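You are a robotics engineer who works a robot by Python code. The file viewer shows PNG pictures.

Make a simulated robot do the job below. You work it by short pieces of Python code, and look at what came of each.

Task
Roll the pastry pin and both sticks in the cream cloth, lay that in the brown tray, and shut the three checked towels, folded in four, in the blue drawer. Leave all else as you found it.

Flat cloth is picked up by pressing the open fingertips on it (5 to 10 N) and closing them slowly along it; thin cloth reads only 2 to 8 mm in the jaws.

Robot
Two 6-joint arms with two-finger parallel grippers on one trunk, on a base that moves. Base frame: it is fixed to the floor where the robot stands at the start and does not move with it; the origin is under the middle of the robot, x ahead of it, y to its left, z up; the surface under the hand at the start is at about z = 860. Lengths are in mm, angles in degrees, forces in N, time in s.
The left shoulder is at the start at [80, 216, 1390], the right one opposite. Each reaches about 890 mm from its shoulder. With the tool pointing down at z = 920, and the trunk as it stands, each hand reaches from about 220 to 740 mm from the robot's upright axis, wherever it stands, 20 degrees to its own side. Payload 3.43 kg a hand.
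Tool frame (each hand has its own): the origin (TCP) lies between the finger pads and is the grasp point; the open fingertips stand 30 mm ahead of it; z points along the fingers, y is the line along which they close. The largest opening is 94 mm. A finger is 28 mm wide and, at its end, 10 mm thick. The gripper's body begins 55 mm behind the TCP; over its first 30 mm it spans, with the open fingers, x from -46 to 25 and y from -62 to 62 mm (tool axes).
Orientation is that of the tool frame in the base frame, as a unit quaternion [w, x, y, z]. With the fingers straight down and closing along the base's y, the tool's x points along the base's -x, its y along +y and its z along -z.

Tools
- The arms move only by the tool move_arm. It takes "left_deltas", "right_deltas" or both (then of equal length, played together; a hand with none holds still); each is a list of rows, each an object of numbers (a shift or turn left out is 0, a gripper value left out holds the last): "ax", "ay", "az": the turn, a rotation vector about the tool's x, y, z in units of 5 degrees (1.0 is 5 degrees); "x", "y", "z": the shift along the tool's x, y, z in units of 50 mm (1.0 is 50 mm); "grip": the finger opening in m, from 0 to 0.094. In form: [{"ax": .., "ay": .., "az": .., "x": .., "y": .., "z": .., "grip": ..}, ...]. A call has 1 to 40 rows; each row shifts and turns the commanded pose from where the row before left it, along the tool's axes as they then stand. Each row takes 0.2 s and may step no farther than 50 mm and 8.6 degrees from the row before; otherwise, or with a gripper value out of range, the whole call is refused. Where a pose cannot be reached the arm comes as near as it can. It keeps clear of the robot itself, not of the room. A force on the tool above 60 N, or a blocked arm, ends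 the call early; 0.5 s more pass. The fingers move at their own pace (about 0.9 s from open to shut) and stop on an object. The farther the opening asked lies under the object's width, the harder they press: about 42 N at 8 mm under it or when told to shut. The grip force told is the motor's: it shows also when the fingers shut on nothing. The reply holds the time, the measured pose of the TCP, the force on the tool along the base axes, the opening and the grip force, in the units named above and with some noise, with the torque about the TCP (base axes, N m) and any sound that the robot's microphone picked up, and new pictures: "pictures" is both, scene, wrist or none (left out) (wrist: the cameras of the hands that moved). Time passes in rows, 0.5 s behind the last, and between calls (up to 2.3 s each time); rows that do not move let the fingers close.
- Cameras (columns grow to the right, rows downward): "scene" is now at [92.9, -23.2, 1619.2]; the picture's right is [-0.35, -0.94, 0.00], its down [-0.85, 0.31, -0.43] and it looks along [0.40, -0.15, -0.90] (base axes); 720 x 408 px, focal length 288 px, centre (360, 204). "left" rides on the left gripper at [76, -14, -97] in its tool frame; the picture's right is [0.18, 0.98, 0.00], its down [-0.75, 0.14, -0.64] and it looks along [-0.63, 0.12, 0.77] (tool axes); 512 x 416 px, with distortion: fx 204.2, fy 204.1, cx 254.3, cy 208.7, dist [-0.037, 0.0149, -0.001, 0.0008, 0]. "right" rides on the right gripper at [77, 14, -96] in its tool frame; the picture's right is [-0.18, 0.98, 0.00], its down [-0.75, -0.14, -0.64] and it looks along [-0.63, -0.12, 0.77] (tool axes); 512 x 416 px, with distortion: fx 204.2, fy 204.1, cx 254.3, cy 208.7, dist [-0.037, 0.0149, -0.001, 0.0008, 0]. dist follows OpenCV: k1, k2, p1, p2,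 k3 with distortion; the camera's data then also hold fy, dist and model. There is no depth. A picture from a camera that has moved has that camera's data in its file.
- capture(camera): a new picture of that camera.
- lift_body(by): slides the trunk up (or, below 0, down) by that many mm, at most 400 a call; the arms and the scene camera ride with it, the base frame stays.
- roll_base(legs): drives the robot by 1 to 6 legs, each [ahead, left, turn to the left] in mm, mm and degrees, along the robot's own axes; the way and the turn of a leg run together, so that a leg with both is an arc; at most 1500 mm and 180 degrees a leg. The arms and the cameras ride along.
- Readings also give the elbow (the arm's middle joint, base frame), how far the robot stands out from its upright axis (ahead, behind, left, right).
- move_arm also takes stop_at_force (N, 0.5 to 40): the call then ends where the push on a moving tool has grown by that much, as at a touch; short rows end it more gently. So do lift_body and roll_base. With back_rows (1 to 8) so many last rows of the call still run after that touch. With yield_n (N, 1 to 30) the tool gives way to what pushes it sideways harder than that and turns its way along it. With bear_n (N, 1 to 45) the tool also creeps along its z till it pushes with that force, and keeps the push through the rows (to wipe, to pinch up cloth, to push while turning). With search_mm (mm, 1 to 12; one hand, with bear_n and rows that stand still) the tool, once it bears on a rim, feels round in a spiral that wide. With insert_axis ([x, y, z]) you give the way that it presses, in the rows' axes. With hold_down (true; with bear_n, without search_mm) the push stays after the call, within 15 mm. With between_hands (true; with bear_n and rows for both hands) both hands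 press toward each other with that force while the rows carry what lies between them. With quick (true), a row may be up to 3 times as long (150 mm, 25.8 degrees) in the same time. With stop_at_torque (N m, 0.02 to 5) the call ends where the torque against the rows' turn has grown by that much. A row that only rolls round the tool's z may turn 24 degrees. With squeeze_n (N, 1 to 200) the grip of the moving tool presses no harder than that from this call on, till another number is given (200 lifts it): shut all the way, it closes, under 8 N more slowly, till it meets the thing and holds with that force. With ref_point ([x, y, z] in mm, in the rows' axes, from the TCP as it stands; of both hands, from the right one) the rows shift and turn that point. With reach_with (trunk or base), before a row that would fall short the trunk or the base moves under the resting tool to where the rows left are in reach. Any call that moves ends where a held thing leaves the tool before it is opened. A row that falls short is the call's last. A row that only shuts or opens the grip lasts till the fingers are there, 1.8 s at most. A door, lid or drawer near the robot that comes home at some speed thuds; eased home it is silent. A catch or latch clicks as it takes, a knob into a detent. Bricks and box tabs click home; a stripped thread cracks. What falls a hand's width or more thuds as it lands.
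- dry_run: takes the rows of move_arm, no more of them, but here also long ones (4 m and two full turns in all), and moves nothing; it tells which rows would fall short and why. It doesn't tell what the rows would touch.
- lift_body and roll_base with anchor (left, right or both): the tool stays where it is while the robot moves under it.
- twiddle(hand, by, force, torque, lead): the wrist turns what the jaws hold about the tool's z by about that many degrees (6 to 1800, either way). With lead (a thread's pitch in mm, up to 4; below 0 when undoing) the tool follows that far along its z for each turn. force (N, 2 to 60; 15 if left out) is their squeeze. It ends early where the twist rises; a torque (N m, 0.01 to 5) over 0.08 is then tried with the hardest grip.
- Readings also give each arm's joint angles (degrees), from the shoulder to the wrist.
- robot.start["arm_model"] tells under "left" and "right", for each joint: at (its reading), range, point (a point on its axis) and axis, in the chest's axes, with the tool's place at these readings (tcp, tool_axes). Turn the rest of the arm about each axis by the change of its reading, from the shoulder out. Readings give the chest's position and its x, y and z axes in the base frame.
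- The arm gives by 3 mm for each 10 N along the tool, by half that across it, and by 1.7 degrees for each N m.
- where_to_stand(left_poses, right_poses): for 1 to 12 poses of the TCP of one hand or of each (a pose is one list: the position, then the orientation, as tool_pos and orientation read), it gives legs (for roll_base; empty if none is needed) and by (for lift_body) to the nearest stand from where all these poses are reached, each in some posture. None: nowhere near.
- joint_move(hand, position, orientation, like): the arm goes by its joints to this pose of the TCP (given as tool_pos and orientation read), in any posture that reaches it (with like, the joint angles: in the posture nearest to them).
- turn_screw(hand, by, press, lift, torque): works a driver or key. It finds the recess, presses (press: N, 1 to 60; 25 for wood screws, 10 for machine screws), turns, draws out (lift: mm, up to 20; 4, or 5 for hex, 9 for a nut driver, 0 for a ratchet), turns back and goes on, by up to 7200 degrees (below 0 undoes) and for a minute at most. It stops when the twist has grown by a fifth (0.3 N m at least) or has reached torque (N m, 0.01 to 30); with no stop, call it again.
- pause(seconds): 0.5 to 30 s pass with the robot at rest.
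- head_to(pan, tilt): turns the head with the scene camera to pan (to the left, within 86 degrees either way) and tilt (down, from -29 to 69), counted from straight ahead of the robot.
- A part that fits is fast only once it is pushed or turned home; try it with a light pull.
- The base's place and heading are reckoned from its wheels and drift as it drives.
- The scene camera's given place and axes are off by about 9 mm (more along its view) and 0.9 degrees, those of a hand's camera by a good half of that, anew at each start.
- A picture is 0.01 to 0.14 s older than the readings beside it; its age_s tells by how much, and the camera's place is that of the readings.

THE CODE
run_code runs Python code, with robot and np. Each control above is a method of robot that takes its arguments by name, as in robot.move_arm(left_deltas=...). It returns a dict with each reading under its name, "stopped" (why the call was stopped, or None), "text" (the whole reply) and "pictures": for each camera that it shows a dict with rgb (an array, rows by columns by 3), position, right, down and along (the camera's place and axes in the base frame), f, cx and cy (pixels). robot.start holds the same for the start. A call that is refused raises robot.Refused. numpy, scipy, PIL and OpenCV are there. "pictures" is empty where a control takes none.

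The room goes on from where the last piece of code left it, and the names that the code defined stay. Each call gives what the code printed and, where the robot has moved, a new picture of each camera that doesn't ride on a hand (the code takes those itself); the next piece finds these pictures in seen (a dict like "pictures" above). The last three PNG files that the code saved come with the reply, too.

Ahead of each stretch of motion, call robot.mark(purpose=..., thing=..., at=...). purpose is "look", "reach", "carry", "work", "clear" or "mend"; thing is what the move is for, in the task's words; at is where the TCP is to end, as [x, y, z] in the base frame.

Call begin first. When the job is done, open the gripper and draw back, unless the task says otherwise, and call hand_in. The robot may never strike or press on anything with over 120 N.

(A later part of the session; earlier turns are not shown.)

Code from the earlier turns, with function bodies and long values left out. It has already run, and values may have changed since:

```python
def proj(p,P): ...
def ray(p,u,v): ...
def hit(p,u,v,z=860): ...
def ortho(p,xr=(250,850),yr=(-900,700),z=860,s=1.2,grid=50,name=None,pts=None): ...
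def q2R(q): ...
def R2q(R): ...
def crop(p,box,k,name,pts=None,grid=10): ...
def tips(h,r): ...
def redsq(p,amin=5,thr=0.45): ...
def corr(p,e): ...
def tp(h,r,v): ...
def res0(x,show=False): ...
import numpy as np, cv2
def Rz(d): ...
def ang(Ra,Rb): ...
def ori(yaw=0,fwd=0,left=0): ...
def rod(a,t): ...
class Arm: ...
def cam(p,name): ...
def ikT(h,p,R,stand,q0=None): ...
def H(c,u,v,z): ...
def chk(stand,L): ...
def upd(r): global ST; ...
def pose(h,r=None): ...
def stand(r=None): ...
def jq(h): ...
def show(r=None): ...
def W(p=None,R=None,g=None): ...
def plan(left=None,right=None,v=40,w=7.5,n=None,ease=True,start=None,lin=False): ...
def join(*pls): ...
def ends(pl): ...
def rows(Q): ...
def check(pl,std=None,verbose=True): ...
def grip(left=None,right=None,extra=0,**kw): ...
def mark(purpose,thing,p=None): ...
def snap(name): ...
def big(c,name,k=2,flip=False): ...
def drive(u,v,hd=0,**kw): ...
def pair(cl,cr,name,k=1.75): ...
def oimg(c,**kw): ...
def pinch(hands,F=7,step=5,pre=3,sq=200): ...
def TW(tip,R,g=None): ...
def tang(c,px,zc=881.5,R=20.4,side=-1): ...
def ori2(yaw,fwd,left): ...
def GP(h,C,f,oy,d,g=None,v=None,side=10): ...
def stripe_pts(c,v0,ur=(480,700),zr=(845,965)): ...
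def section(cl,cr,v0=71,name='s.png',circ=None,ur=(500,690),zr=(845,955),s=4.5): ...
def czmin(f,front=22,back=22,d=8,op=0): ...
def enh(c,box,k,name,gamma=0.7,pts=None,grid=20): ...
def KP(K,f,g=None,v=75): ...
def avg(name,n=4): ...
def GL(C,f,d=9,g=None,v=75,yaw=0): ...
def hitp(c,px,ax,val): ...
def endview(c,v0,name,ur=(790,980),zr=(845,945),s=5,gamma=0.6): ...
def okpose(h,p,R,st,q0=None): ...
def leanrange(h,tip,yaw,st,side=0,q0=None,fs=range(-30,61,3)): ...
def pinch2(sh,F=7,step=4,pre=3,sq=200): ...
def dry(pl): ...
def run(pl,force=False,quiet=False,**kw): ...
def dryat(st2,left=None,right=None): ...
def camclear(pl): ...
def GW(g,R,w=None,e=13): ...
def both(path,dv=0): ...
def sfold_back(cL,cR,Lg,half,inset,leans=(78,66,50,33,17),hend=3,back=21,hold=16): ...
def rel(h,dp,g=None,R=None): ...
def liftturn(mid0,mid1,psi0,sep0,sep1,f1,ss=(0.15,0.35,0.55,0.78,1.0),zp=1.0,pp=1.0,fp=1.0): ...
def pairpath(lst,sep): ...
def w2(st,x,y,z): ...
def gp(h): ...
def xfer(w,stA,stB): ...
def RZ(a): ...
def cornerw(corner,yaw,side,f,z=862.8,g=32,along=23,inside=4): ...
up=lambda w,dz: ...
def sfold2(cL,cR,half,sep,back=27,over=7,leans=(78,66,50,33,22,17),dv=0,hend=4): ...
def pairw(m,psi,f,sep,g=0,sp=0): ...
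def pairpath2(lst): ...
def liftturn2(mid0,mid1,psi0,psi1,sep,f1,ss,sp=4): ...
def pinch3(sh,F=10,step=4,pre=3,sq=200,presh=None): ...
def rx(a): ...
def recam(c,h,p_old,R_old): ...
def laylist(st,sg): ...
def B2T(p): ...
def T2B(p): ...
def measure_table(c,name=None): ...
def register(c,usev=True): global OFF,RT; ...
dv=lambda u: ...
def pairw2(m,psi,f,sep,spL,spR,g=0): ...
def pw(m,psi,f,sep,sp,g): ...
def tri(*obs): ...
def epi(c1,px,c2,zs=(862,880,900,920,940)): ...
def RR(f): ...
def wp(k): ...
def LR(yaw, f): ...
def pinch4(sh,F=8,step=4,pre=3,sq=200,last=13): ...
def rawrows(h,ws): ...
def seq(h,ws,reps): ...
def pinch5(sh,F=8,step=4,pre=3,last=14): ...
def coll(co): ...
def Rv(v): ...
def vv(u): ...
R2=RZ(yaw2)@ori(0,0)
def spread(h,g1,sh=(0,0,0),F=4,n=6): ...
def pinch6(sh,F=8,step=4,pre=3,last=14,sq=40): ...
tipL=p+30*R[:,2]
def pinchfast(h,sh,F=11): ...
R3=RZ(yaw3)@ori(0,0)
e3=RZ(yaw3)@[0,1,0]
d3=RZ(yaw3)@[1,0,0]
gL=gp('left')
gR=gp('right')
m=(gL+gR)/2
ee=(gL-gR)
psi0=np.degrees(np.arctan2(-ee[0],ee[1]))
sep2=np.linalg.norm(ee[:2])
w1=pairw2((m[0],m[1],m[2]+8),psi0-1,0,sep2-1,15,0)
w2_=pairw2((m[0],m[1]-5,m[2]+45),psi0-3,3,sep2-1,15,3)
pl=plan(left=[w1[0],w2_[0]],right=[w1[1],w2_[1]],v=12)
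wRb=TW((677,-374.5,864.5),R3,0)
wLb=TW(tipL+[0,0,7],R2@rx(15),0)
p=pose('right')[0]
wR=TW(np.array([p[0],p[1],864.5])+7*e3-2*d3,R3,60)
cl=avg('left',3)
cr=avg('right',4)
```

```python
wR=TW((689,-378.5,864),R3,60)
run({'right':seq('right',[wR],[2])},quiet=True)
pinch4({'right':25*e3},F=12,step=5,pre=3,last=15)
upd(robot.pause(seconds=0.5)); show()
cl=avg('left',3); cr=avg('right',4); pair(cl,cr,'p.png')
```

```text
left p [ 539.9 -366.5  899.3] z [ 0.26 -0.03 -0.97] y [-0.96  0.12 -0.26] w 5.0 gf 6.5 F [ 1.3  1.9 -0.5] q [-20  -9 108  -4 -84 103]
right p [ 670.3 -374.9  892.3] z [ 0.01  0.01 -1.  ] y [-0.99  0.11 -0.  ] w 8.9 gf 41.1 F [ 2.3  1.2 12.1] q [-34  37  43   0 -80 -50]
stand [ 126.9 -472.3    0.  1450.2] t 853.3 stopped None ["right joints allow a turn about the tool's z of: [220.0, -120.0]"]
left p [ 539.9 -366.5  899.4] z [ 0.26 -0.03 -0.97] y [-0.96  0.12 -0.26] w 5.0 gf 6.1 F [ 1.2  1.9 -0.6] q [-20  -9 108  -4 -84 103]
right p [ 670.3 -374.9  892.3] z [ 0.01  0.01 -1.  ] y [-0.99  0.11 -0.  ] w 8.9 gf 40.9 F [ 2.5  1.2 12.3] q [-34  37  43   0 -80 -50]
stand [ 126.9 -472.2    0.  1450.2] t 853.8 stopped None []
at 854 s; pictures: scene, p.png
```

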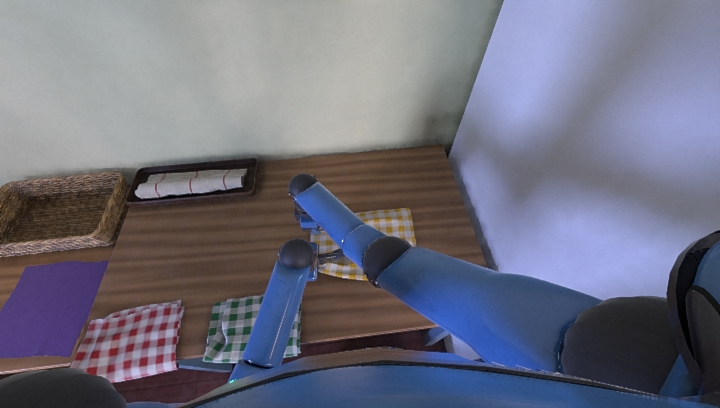

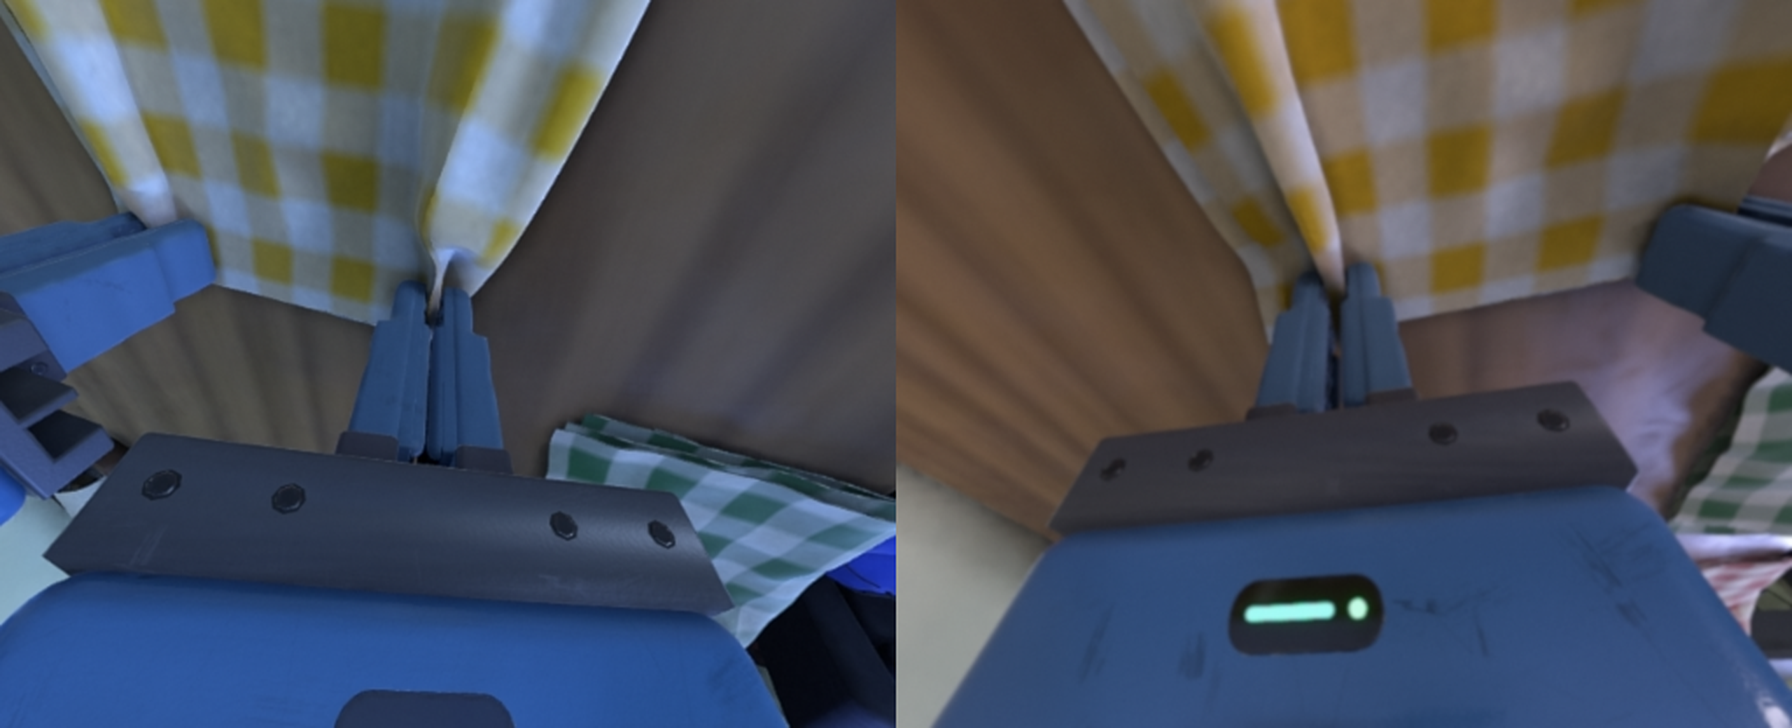

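```python
gL=gp('left'); gR=gp('right')
m=(gL+gR)/2; ee=(gL-gR); psi0=np.degrees(np.arctan2(-ee[0],ee[1])); sep2=np.linalg.norm(ee[:2]); print(m,psi0,sep2)
mark('work','yellow checked towel',(m[0],m[1],930))
w1=pairw2((m[0],m[1],m[2]+8),psi0-1,0,sep2-2,15,0)
w2_=pairw2((m[0],m[1]-6,m[2]+50),psi0-4,4,sep2-3,15,4)
pl=plan(left=[w1[0],w2_[0]],right=[w1[1],w2_[1]],v=12)
run(pl)
cl=avg('left',3); cr=avg('right',3); pair(cl,cr,'p.png'); print(np.linalg.norm(gp('left')-gp('right')))
```

```text
[ 607.52329288 -383.90737431  866.27172999] 86.61282258072585 123.26076098084205
 check left rows 7 err 0.1@4 min [-23.  -9. 108.  -8. -93. 103.] max [-20.  -7. 114.  -4. -84. 106.] dq 2 elbow zmin 1086 lowest 867.8
 check right rows 7 err 0.2@3 min [-34.  35.  43.   0. -93. -52.] max [-31.  38.  58.   6. -80. -50.] dq 3 elbow zmin 1173 lowest 862.1
left p [ 542.3 -370.2  945.9] z [ 0.27  0.03 -0.96] y [-0.96  0.14 -0.26] w 5.0 gf 5.9 F [-0.2  0.5 -5.1] q [-23  -7 114  -8 -93 104]
right p [ 668.8 -387.4  939.5] z [-0.07  0.07 -0.99] y [-0.99  0.12  0.08] w 7.7 gf 36.3 F [ 1.8  2.2 -1.3] q [-31  34  57   6 -93 -52]
stand [ 128.5 -471.7    0.  1450.2] t 855.7 stopped None ["left joints allow a turn about the tool's z of: [270.0, -60.0]", "right joints allow a turn about the tool's z of: [220.0, -120.0]"]
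117.6432619112573
at 856 s; pictures: scene, p.png
```

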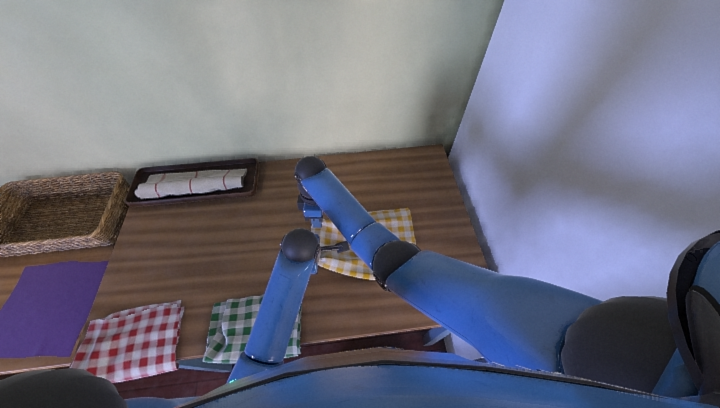

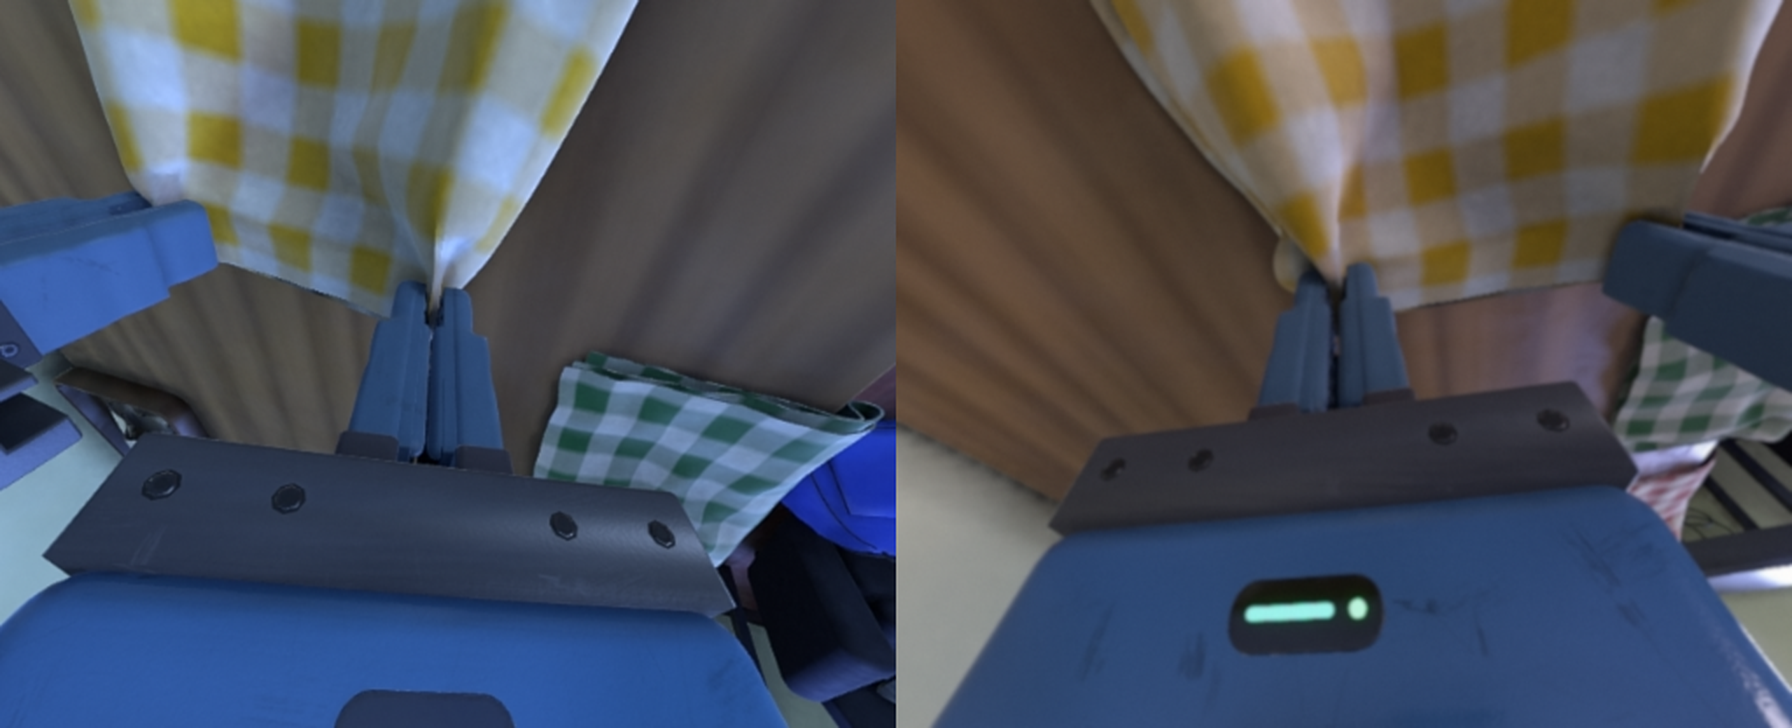

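```python
st=stand()
sep3=119
wps=[pairw2((625,-437,1005),65,22,sep3,15,10),pairw2((665,-475,1125),34,50,sep3,14,13),pairw2(w2(st,575,0,1215),0,78,sep3,13,13)]
mark('work','yellow checked towel',w2(st,575,0,1215))
pl=plan(left=[w[0] for w in wps],right=[w[1] for w in wps],v=28,w=7)
run(pl)
c=avg('scene',8); _=enh(c,(285,105,395,235),8,'e.png',gamma=0.7)
cl=avg('left',3); cr=avg('right',3); pair(cl,cr,'p.png')
```

```text
check left rows 19 err 0.0@17 min [ -41.   -7.  114.  -41. -108.    9.] max [-21.   6. 133.  -8. -55. 104.] dq 8 elbow zmin 1086 lowest 913.5
 check right rows 19 err 0.0@17 min [ -31.   -0.   57.   -9. -104.  -52.] max [ -4.  34. 133.  36. -55.   9.] dq 9 elbow zmin 1088 lowest 908.0
left p [ 678.5 -404.4 1232.3] z [ 0.95 -0.23 -0.21] y [ 0.22  0.97 -0.05] w 5.0 gf 5.7 F [-0.7 -0.6 -1.6] q [-20   0 133  -8 -55   9]
right p [ 676.3 -537.2 1234.6] z [ 0.96  0.22 -0.2 ] y [-0.22  0.98  0.04] w 7.7 gf 36.2 F [ 0.  -0.6 -6.3] q [-21  -1 133 -10 -55  10]
stand [ 128.4 -471.8    0.  1450.2] t 859.9 stopped None ["left joints allow a turn about the tool's z of: [180.0, -160.0]", "right joints allow a turn about the tool's z of: [160.0, -180.0]"]
at 861 s; pictures: scene, e.png, p.png
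```

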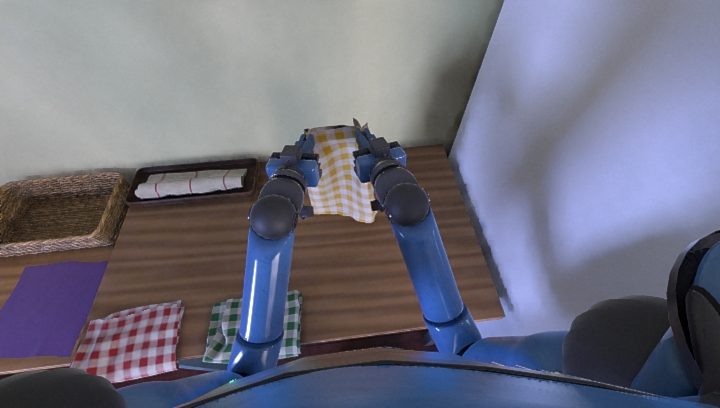

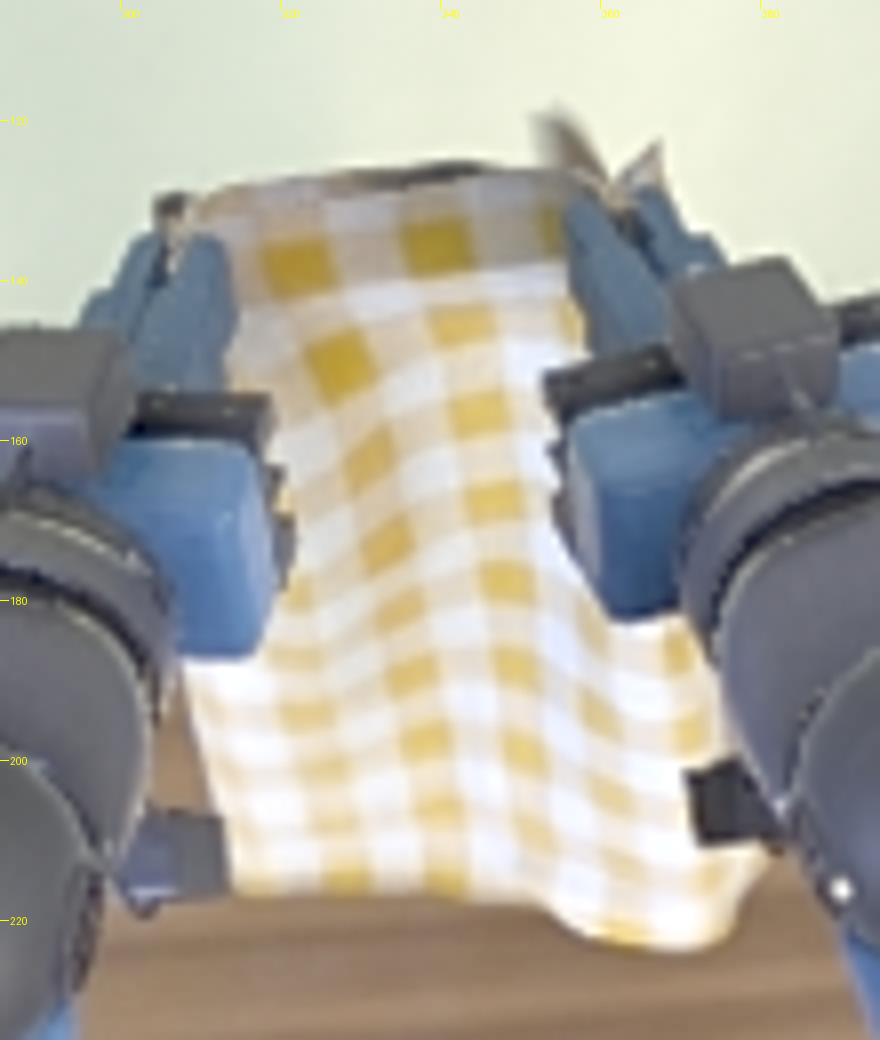

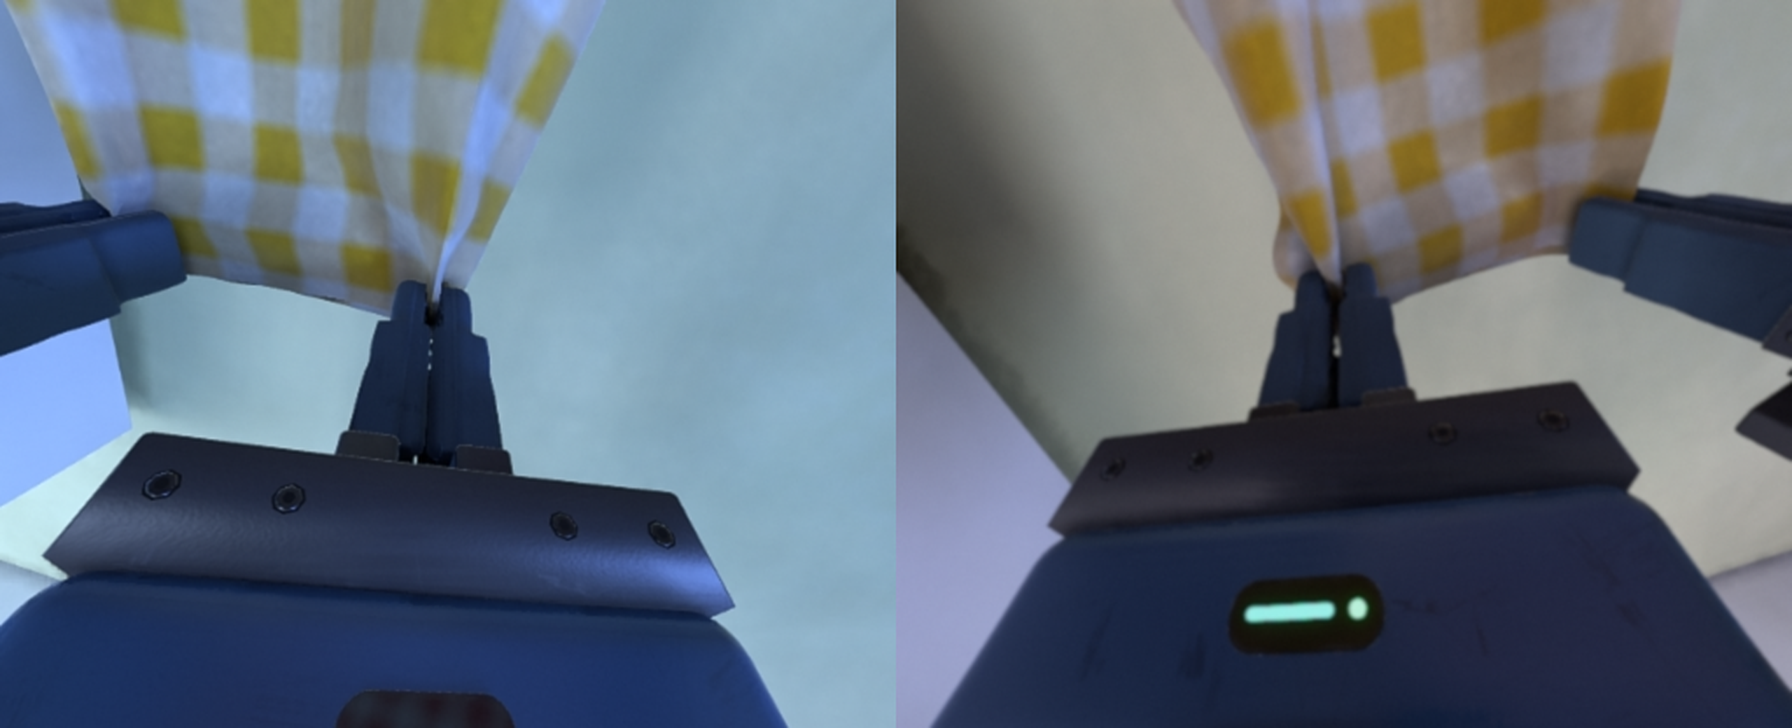

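```python
mark('work','yellow checked towel',(342,-468,1030))
drive(-85,-470,0)
vm=-468
lst=[((520,vm,1190),0,78,sep3,13),((508,vm,1162),0,76,sep3,13),((460,vm,1130),0,72,sep3,12),((402,vm,1083),0,65,sep3,12),((342,vm,1028),0,58,sep3,12)]
Lw,Rw=pairpath2(lst)
pl=plan(left=Lw,right=Rw,v=20); print(camclear(pl))
run(pl)
c=avg('scene',6); big(c,'s.png',2); print(measure_table(c))
_=ortho(c,(250,600),(-680,-230),z=863,name='o.png',s=3,grid=50)
```

```text
left p [ 457.9 -405.3 1233.7] z [ 0.95 -0.23 -0.21] y [ 0.22  0.97 -0.05] w 5.0 gf 5.6 F [ 0.8  0.9 -1.5] q [-20   0 133  -9 -55   9]
right p [ 454.3 -537.9 1235.5] z [ 0.96  0.22 -0.2 ] y [-0.21  0.98  0.04] w 7.7 gf 36.3 F [ 0.5 -0.3 -5.2] q [-21  -1 133 -10 -55  10]
stand [ -93.3 -469.1   -0.3 1450.2] t 862.9 stopped None []
229.50654941563414
 check left rows 16 err 0.1@16 min [-32. -25. 124. -20. -55.   8.] max [-18.   2. 133.  -6. -47.  30.] dq 3 elbow zmin 1086 lowest 1020.0
 check right rows 16 err 0.1@16 min [-33. -24. 123. -21. -55.   8.] max [-19.   3. 133.  -7. -47.  31.] dq 4 elbow zmin 1086 lowest 1020.0
left p [ 326.4 -402.2 1054.5] z [ 0.83 -0.21 -0.52] y [ 0.18  0.98 -0.11] w 5.0 gf 5.3 F [ 3.   0.3 -1.8] q [-32 -25 131 -20 -51  30]
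right p [ 325.9 -533.9 1053.8] z [ 0.83  0.21 -0.52] y [-0.18  0.98  0.11] w 7.7 gf 36.4 F [ 1.   0.6 -4.3] q [-33 -24 131 -21 -51  31]
stand [ -90.5 -469.5   -0.3 1450.2] t 866.5 stopped None ["left joints allow a turn about the tool's z of: [200.0, -140.0]", "right joints allow a turn about the tool's z of: [140.0, -200.0]"]
edge n 65 v range -846.5 1.5 u at v=-183: 345.8 slope deg 0.34 handle (np.float64(-113.5), np.float64(-213.5)) 332.0
(np.float64(0.005967060989813671), np.float64(346.9203462887051), (np.float64(-113.5), np.float64(-213.5)))
at 867 s; pictures: scene, s.png, o.png
```

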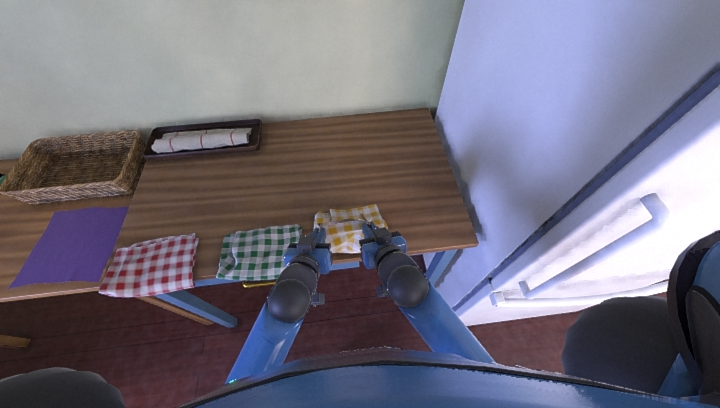

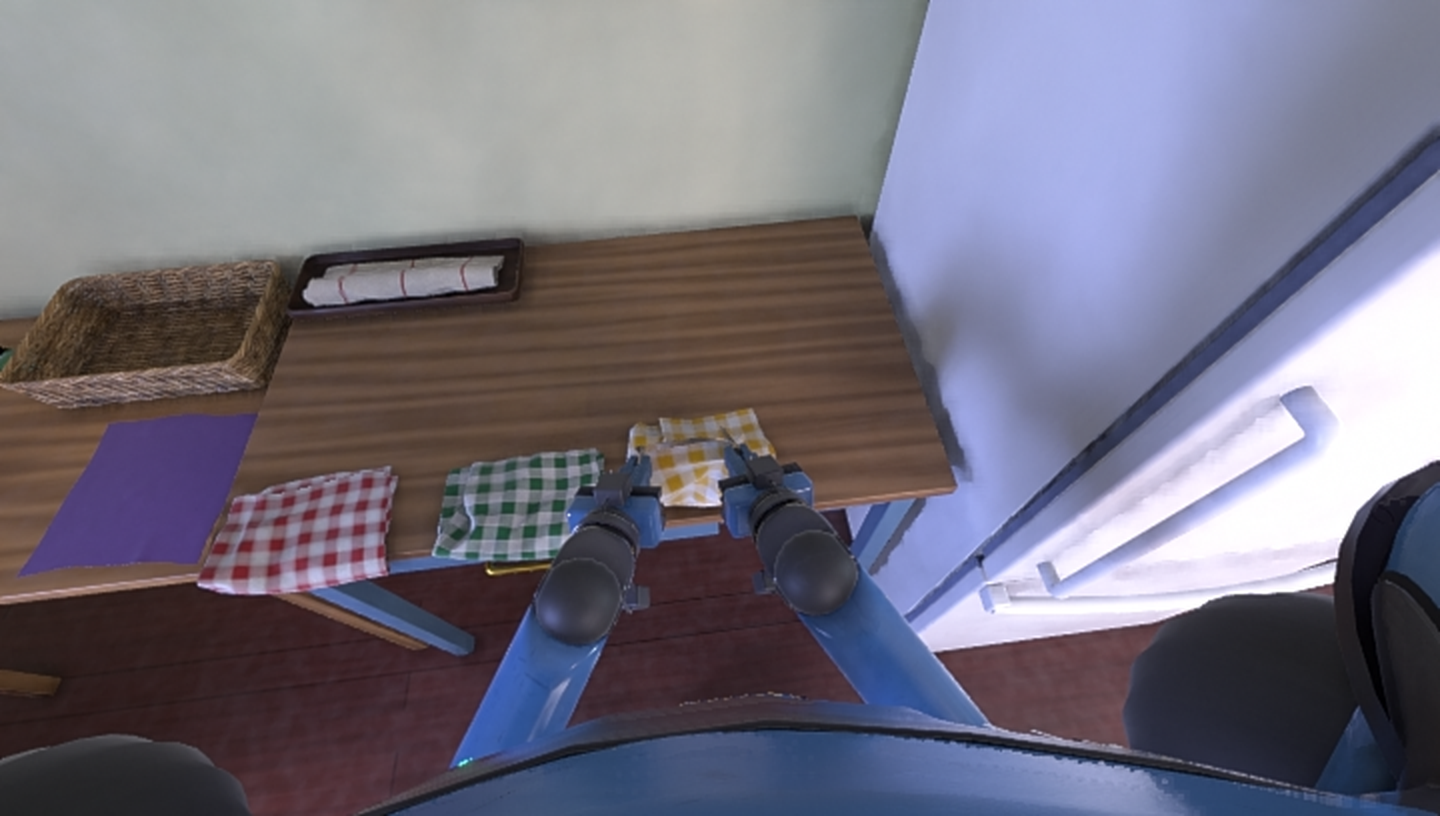

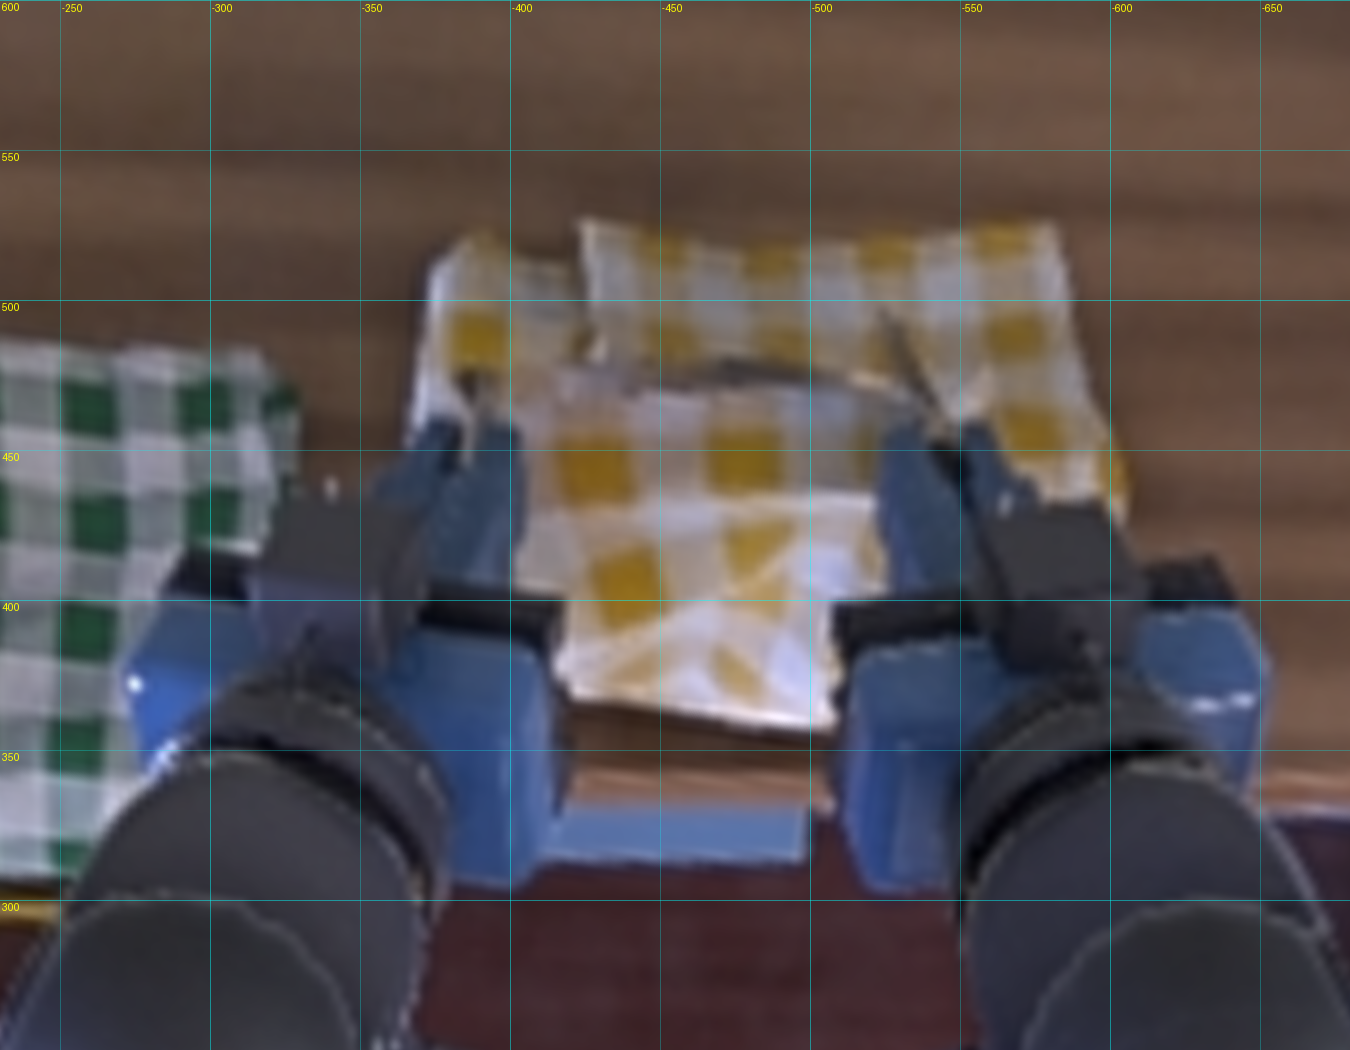

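```python
c=avg('scene',10); _=enh(c,(305,195,400,260),14,'e.png',gamma=1.0)
cl=avg('left',3); cr=avg('right',3); pair(cl,cr,'p.png')
```

```text
at 867 s; pictures: e.png, p.png
```

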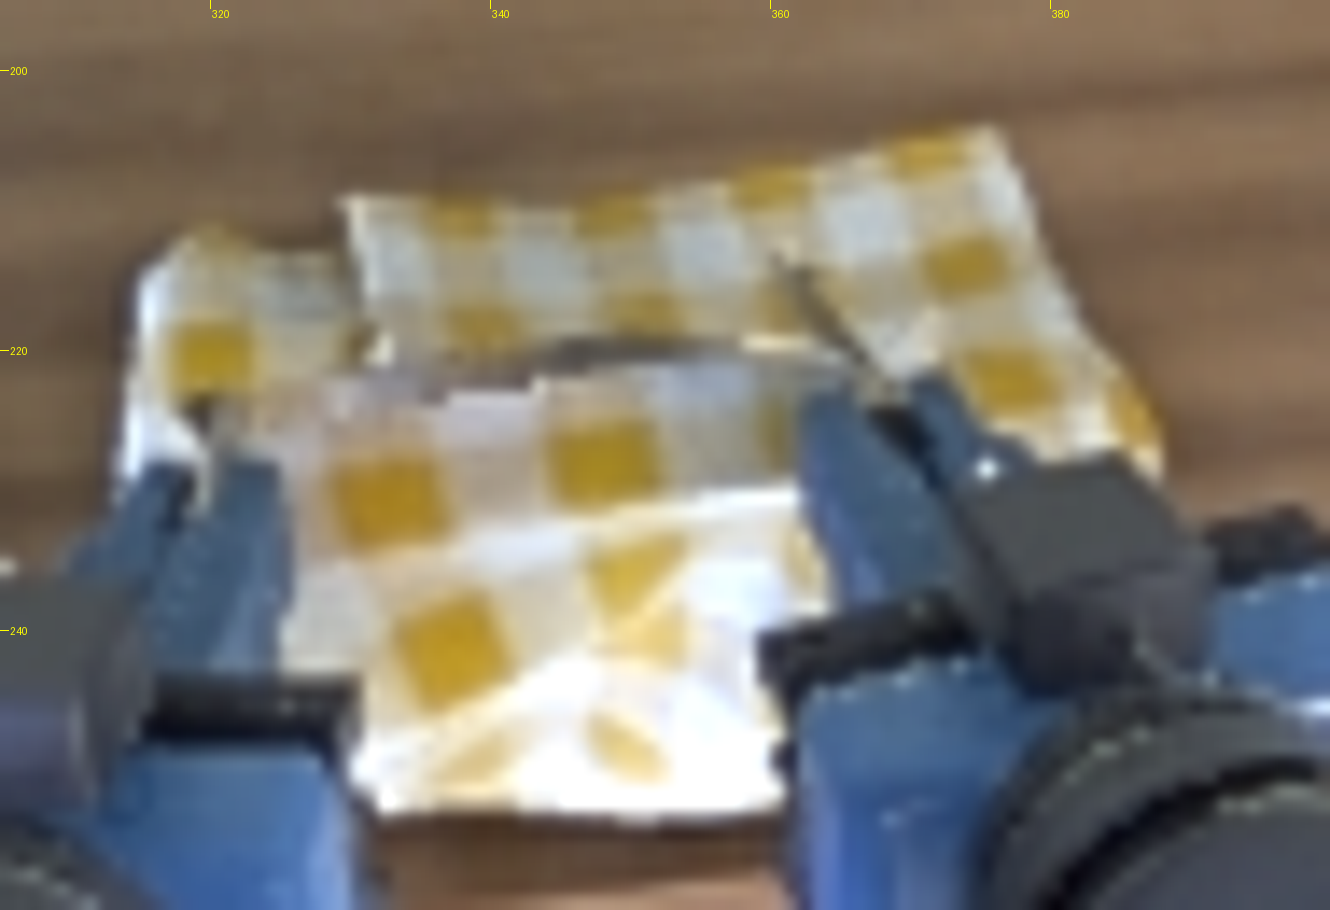

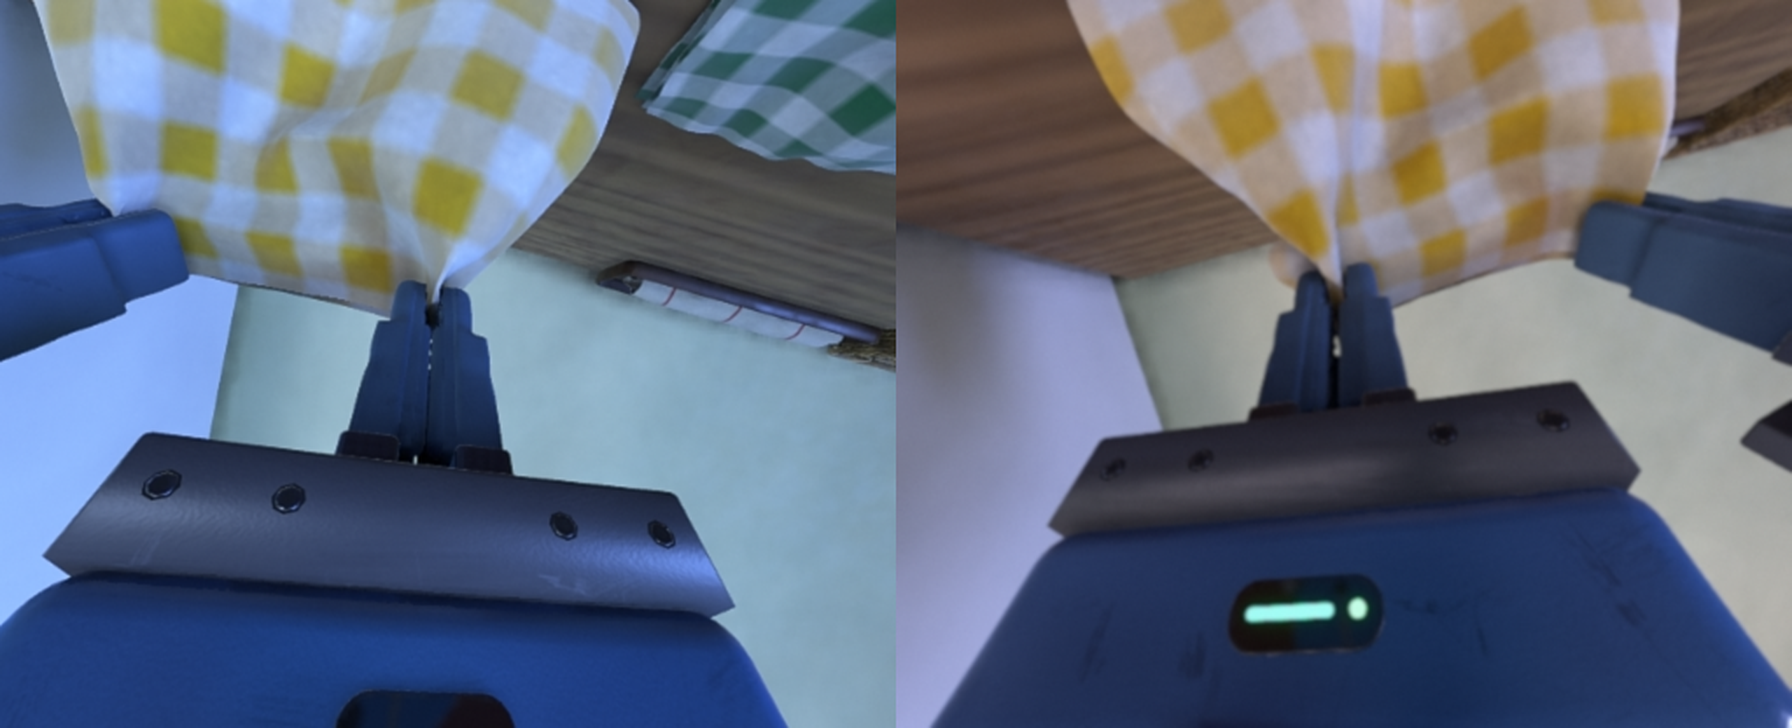

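```python
Lw,Rw=pairpath2([((278,-466,1028),0,50,sep3,12)])
pl=plan(left=Lw,right=Rw,v=14)
run(pl,quiet=True)
c=avg('scene',8)
_=ortho(c,(250,600),(-680,-230),z=863,name='o.png',s=3,grid=50); show()
```

```text
left p [ 262.8 -400.4 1056.1] z [ 0.75 -0.21 -0.63] y [ 0.16  0.98 -0.14] w 5.0 gf 5.5 F [ 2.5  0.3 -2.6] q [-41 -31 139 -22 -62  38]
right p [ 264.1 -532.1 1056.6] z [ 0.75  0.2  -0.63] y [-0.15  0.98  0.13] w 7.7 gf 36.7 F [ 1.3  1.1 -4.2] q [-43 -30 139 -23 -63  39]
stand [ -90.7 -469.6   -0.3 1450.1] t 868.6 stopped None ["left joints allow a turn about the tool's z of: [210.0, -130.0]", "right joints allow a turn about the tool's z of: [130.0, -210.0]"]
at 869 s; pictures: scene, o.png
```

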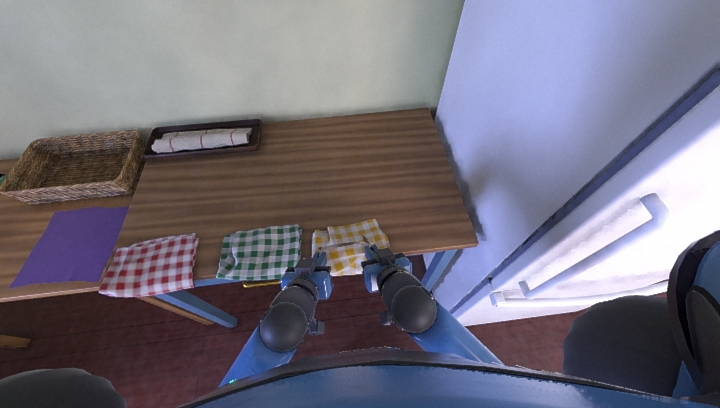

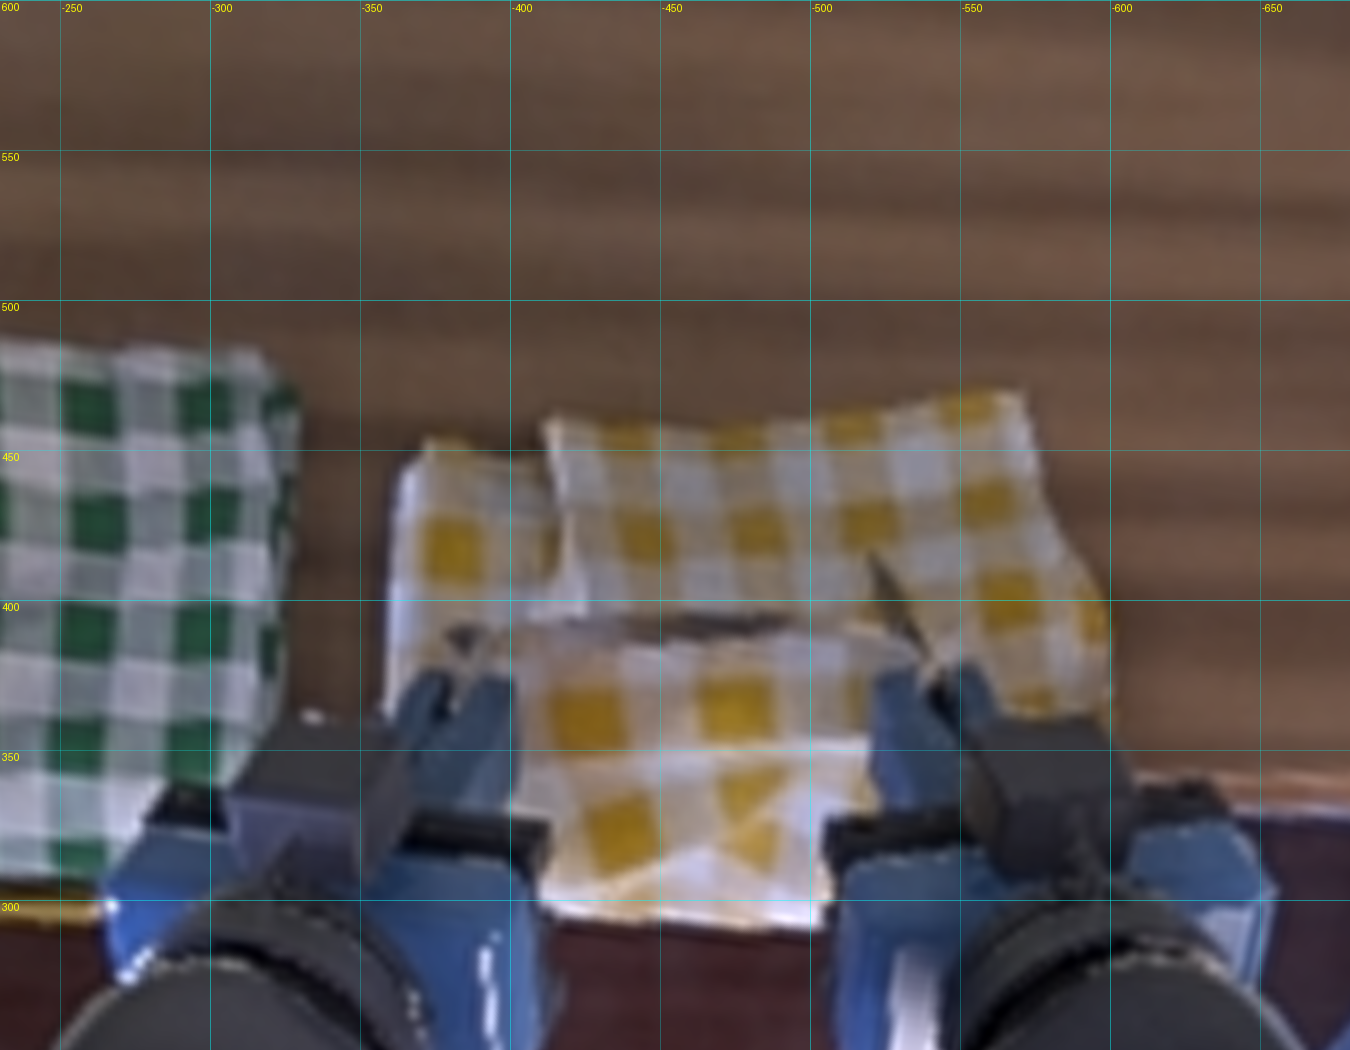

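```python
lst,e2,d2=sfold2((451,-356),(470,-576),165,sep3,back=25,over=3,leans=(50,47,42,32,22,15),hend=10,dv=7)
lst=[l+(sp,) for l,sp in zip(lst,(12,12,11,11,10,10))]
for l in lst: print(np.round(l[0]),round(l[1],1),l[2])
Lw,Rw=pairpath2(lst)
mark('work','yellow checked towel',lst[-1][0])
pl=plan(left=Lw,right=Rw,v=18); print(camclear(pl))
run(pl)
c=avg('scene',6)
_=ortho(c,(250,600),(-680,-230),z=866,name='o.png',s=3,grid=50)
cl=avg('left',2); cr=avg('right',2); pair(cl,cr,'p.png')
```

```text
[ 296. -473. 1015.] 4.9 50
[ 330. -470.  978.] 4.9 47
[ 365. -467.  942.] 4.9 42
[ 400. -464.  906.] 4.9 32
[ 438. -461.  887.] 4.9 22
[ 435. -461.  871.] 4.9 15
117.85154559714567
 check left rows 16 err 0.0@13 min [-44. -31.  89. -28. -80.  19.] max [-16.   8. 139.   4. -60.  46.] dq 5 elbow zmin 1086 lowest 869.3
 check right rows 16 err 0.0@2 min [-43. -30.  85. -23. -79.  10.] max [-17.  11. 139.   7. -56.  39.] dq 9 elbow zmin 1086 lowest 869.3
left p [ 435.5 -395.9  903.2] z [ 0.26 -0.15 -0.95] y [-0.04  0.99 -0.17] w 5.0 gf 5.4 F [ 0.3 -0.8  1.9] q [-16   8  89   4 -80  19]
right p [ 445.5 -523.7  902.7] z [ 0.23  0.2  -0.95] y [-0.13  0.98  0.17] w 7.7 gf 36.1 F [ 0.9  0.7 -1.4] q [-17  11  85   7 -80  10]
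stand [ -89.9 -469.6   -0.3 1450.2] t 872.4 stopped None ["left joints allow a turn about the tool's z of: [190.0, -150.0]", "right joints allow a turn about the tool's z of: [160.0, -180.0]"]
at 872 s; pictures: scene, o.png, p.png
```

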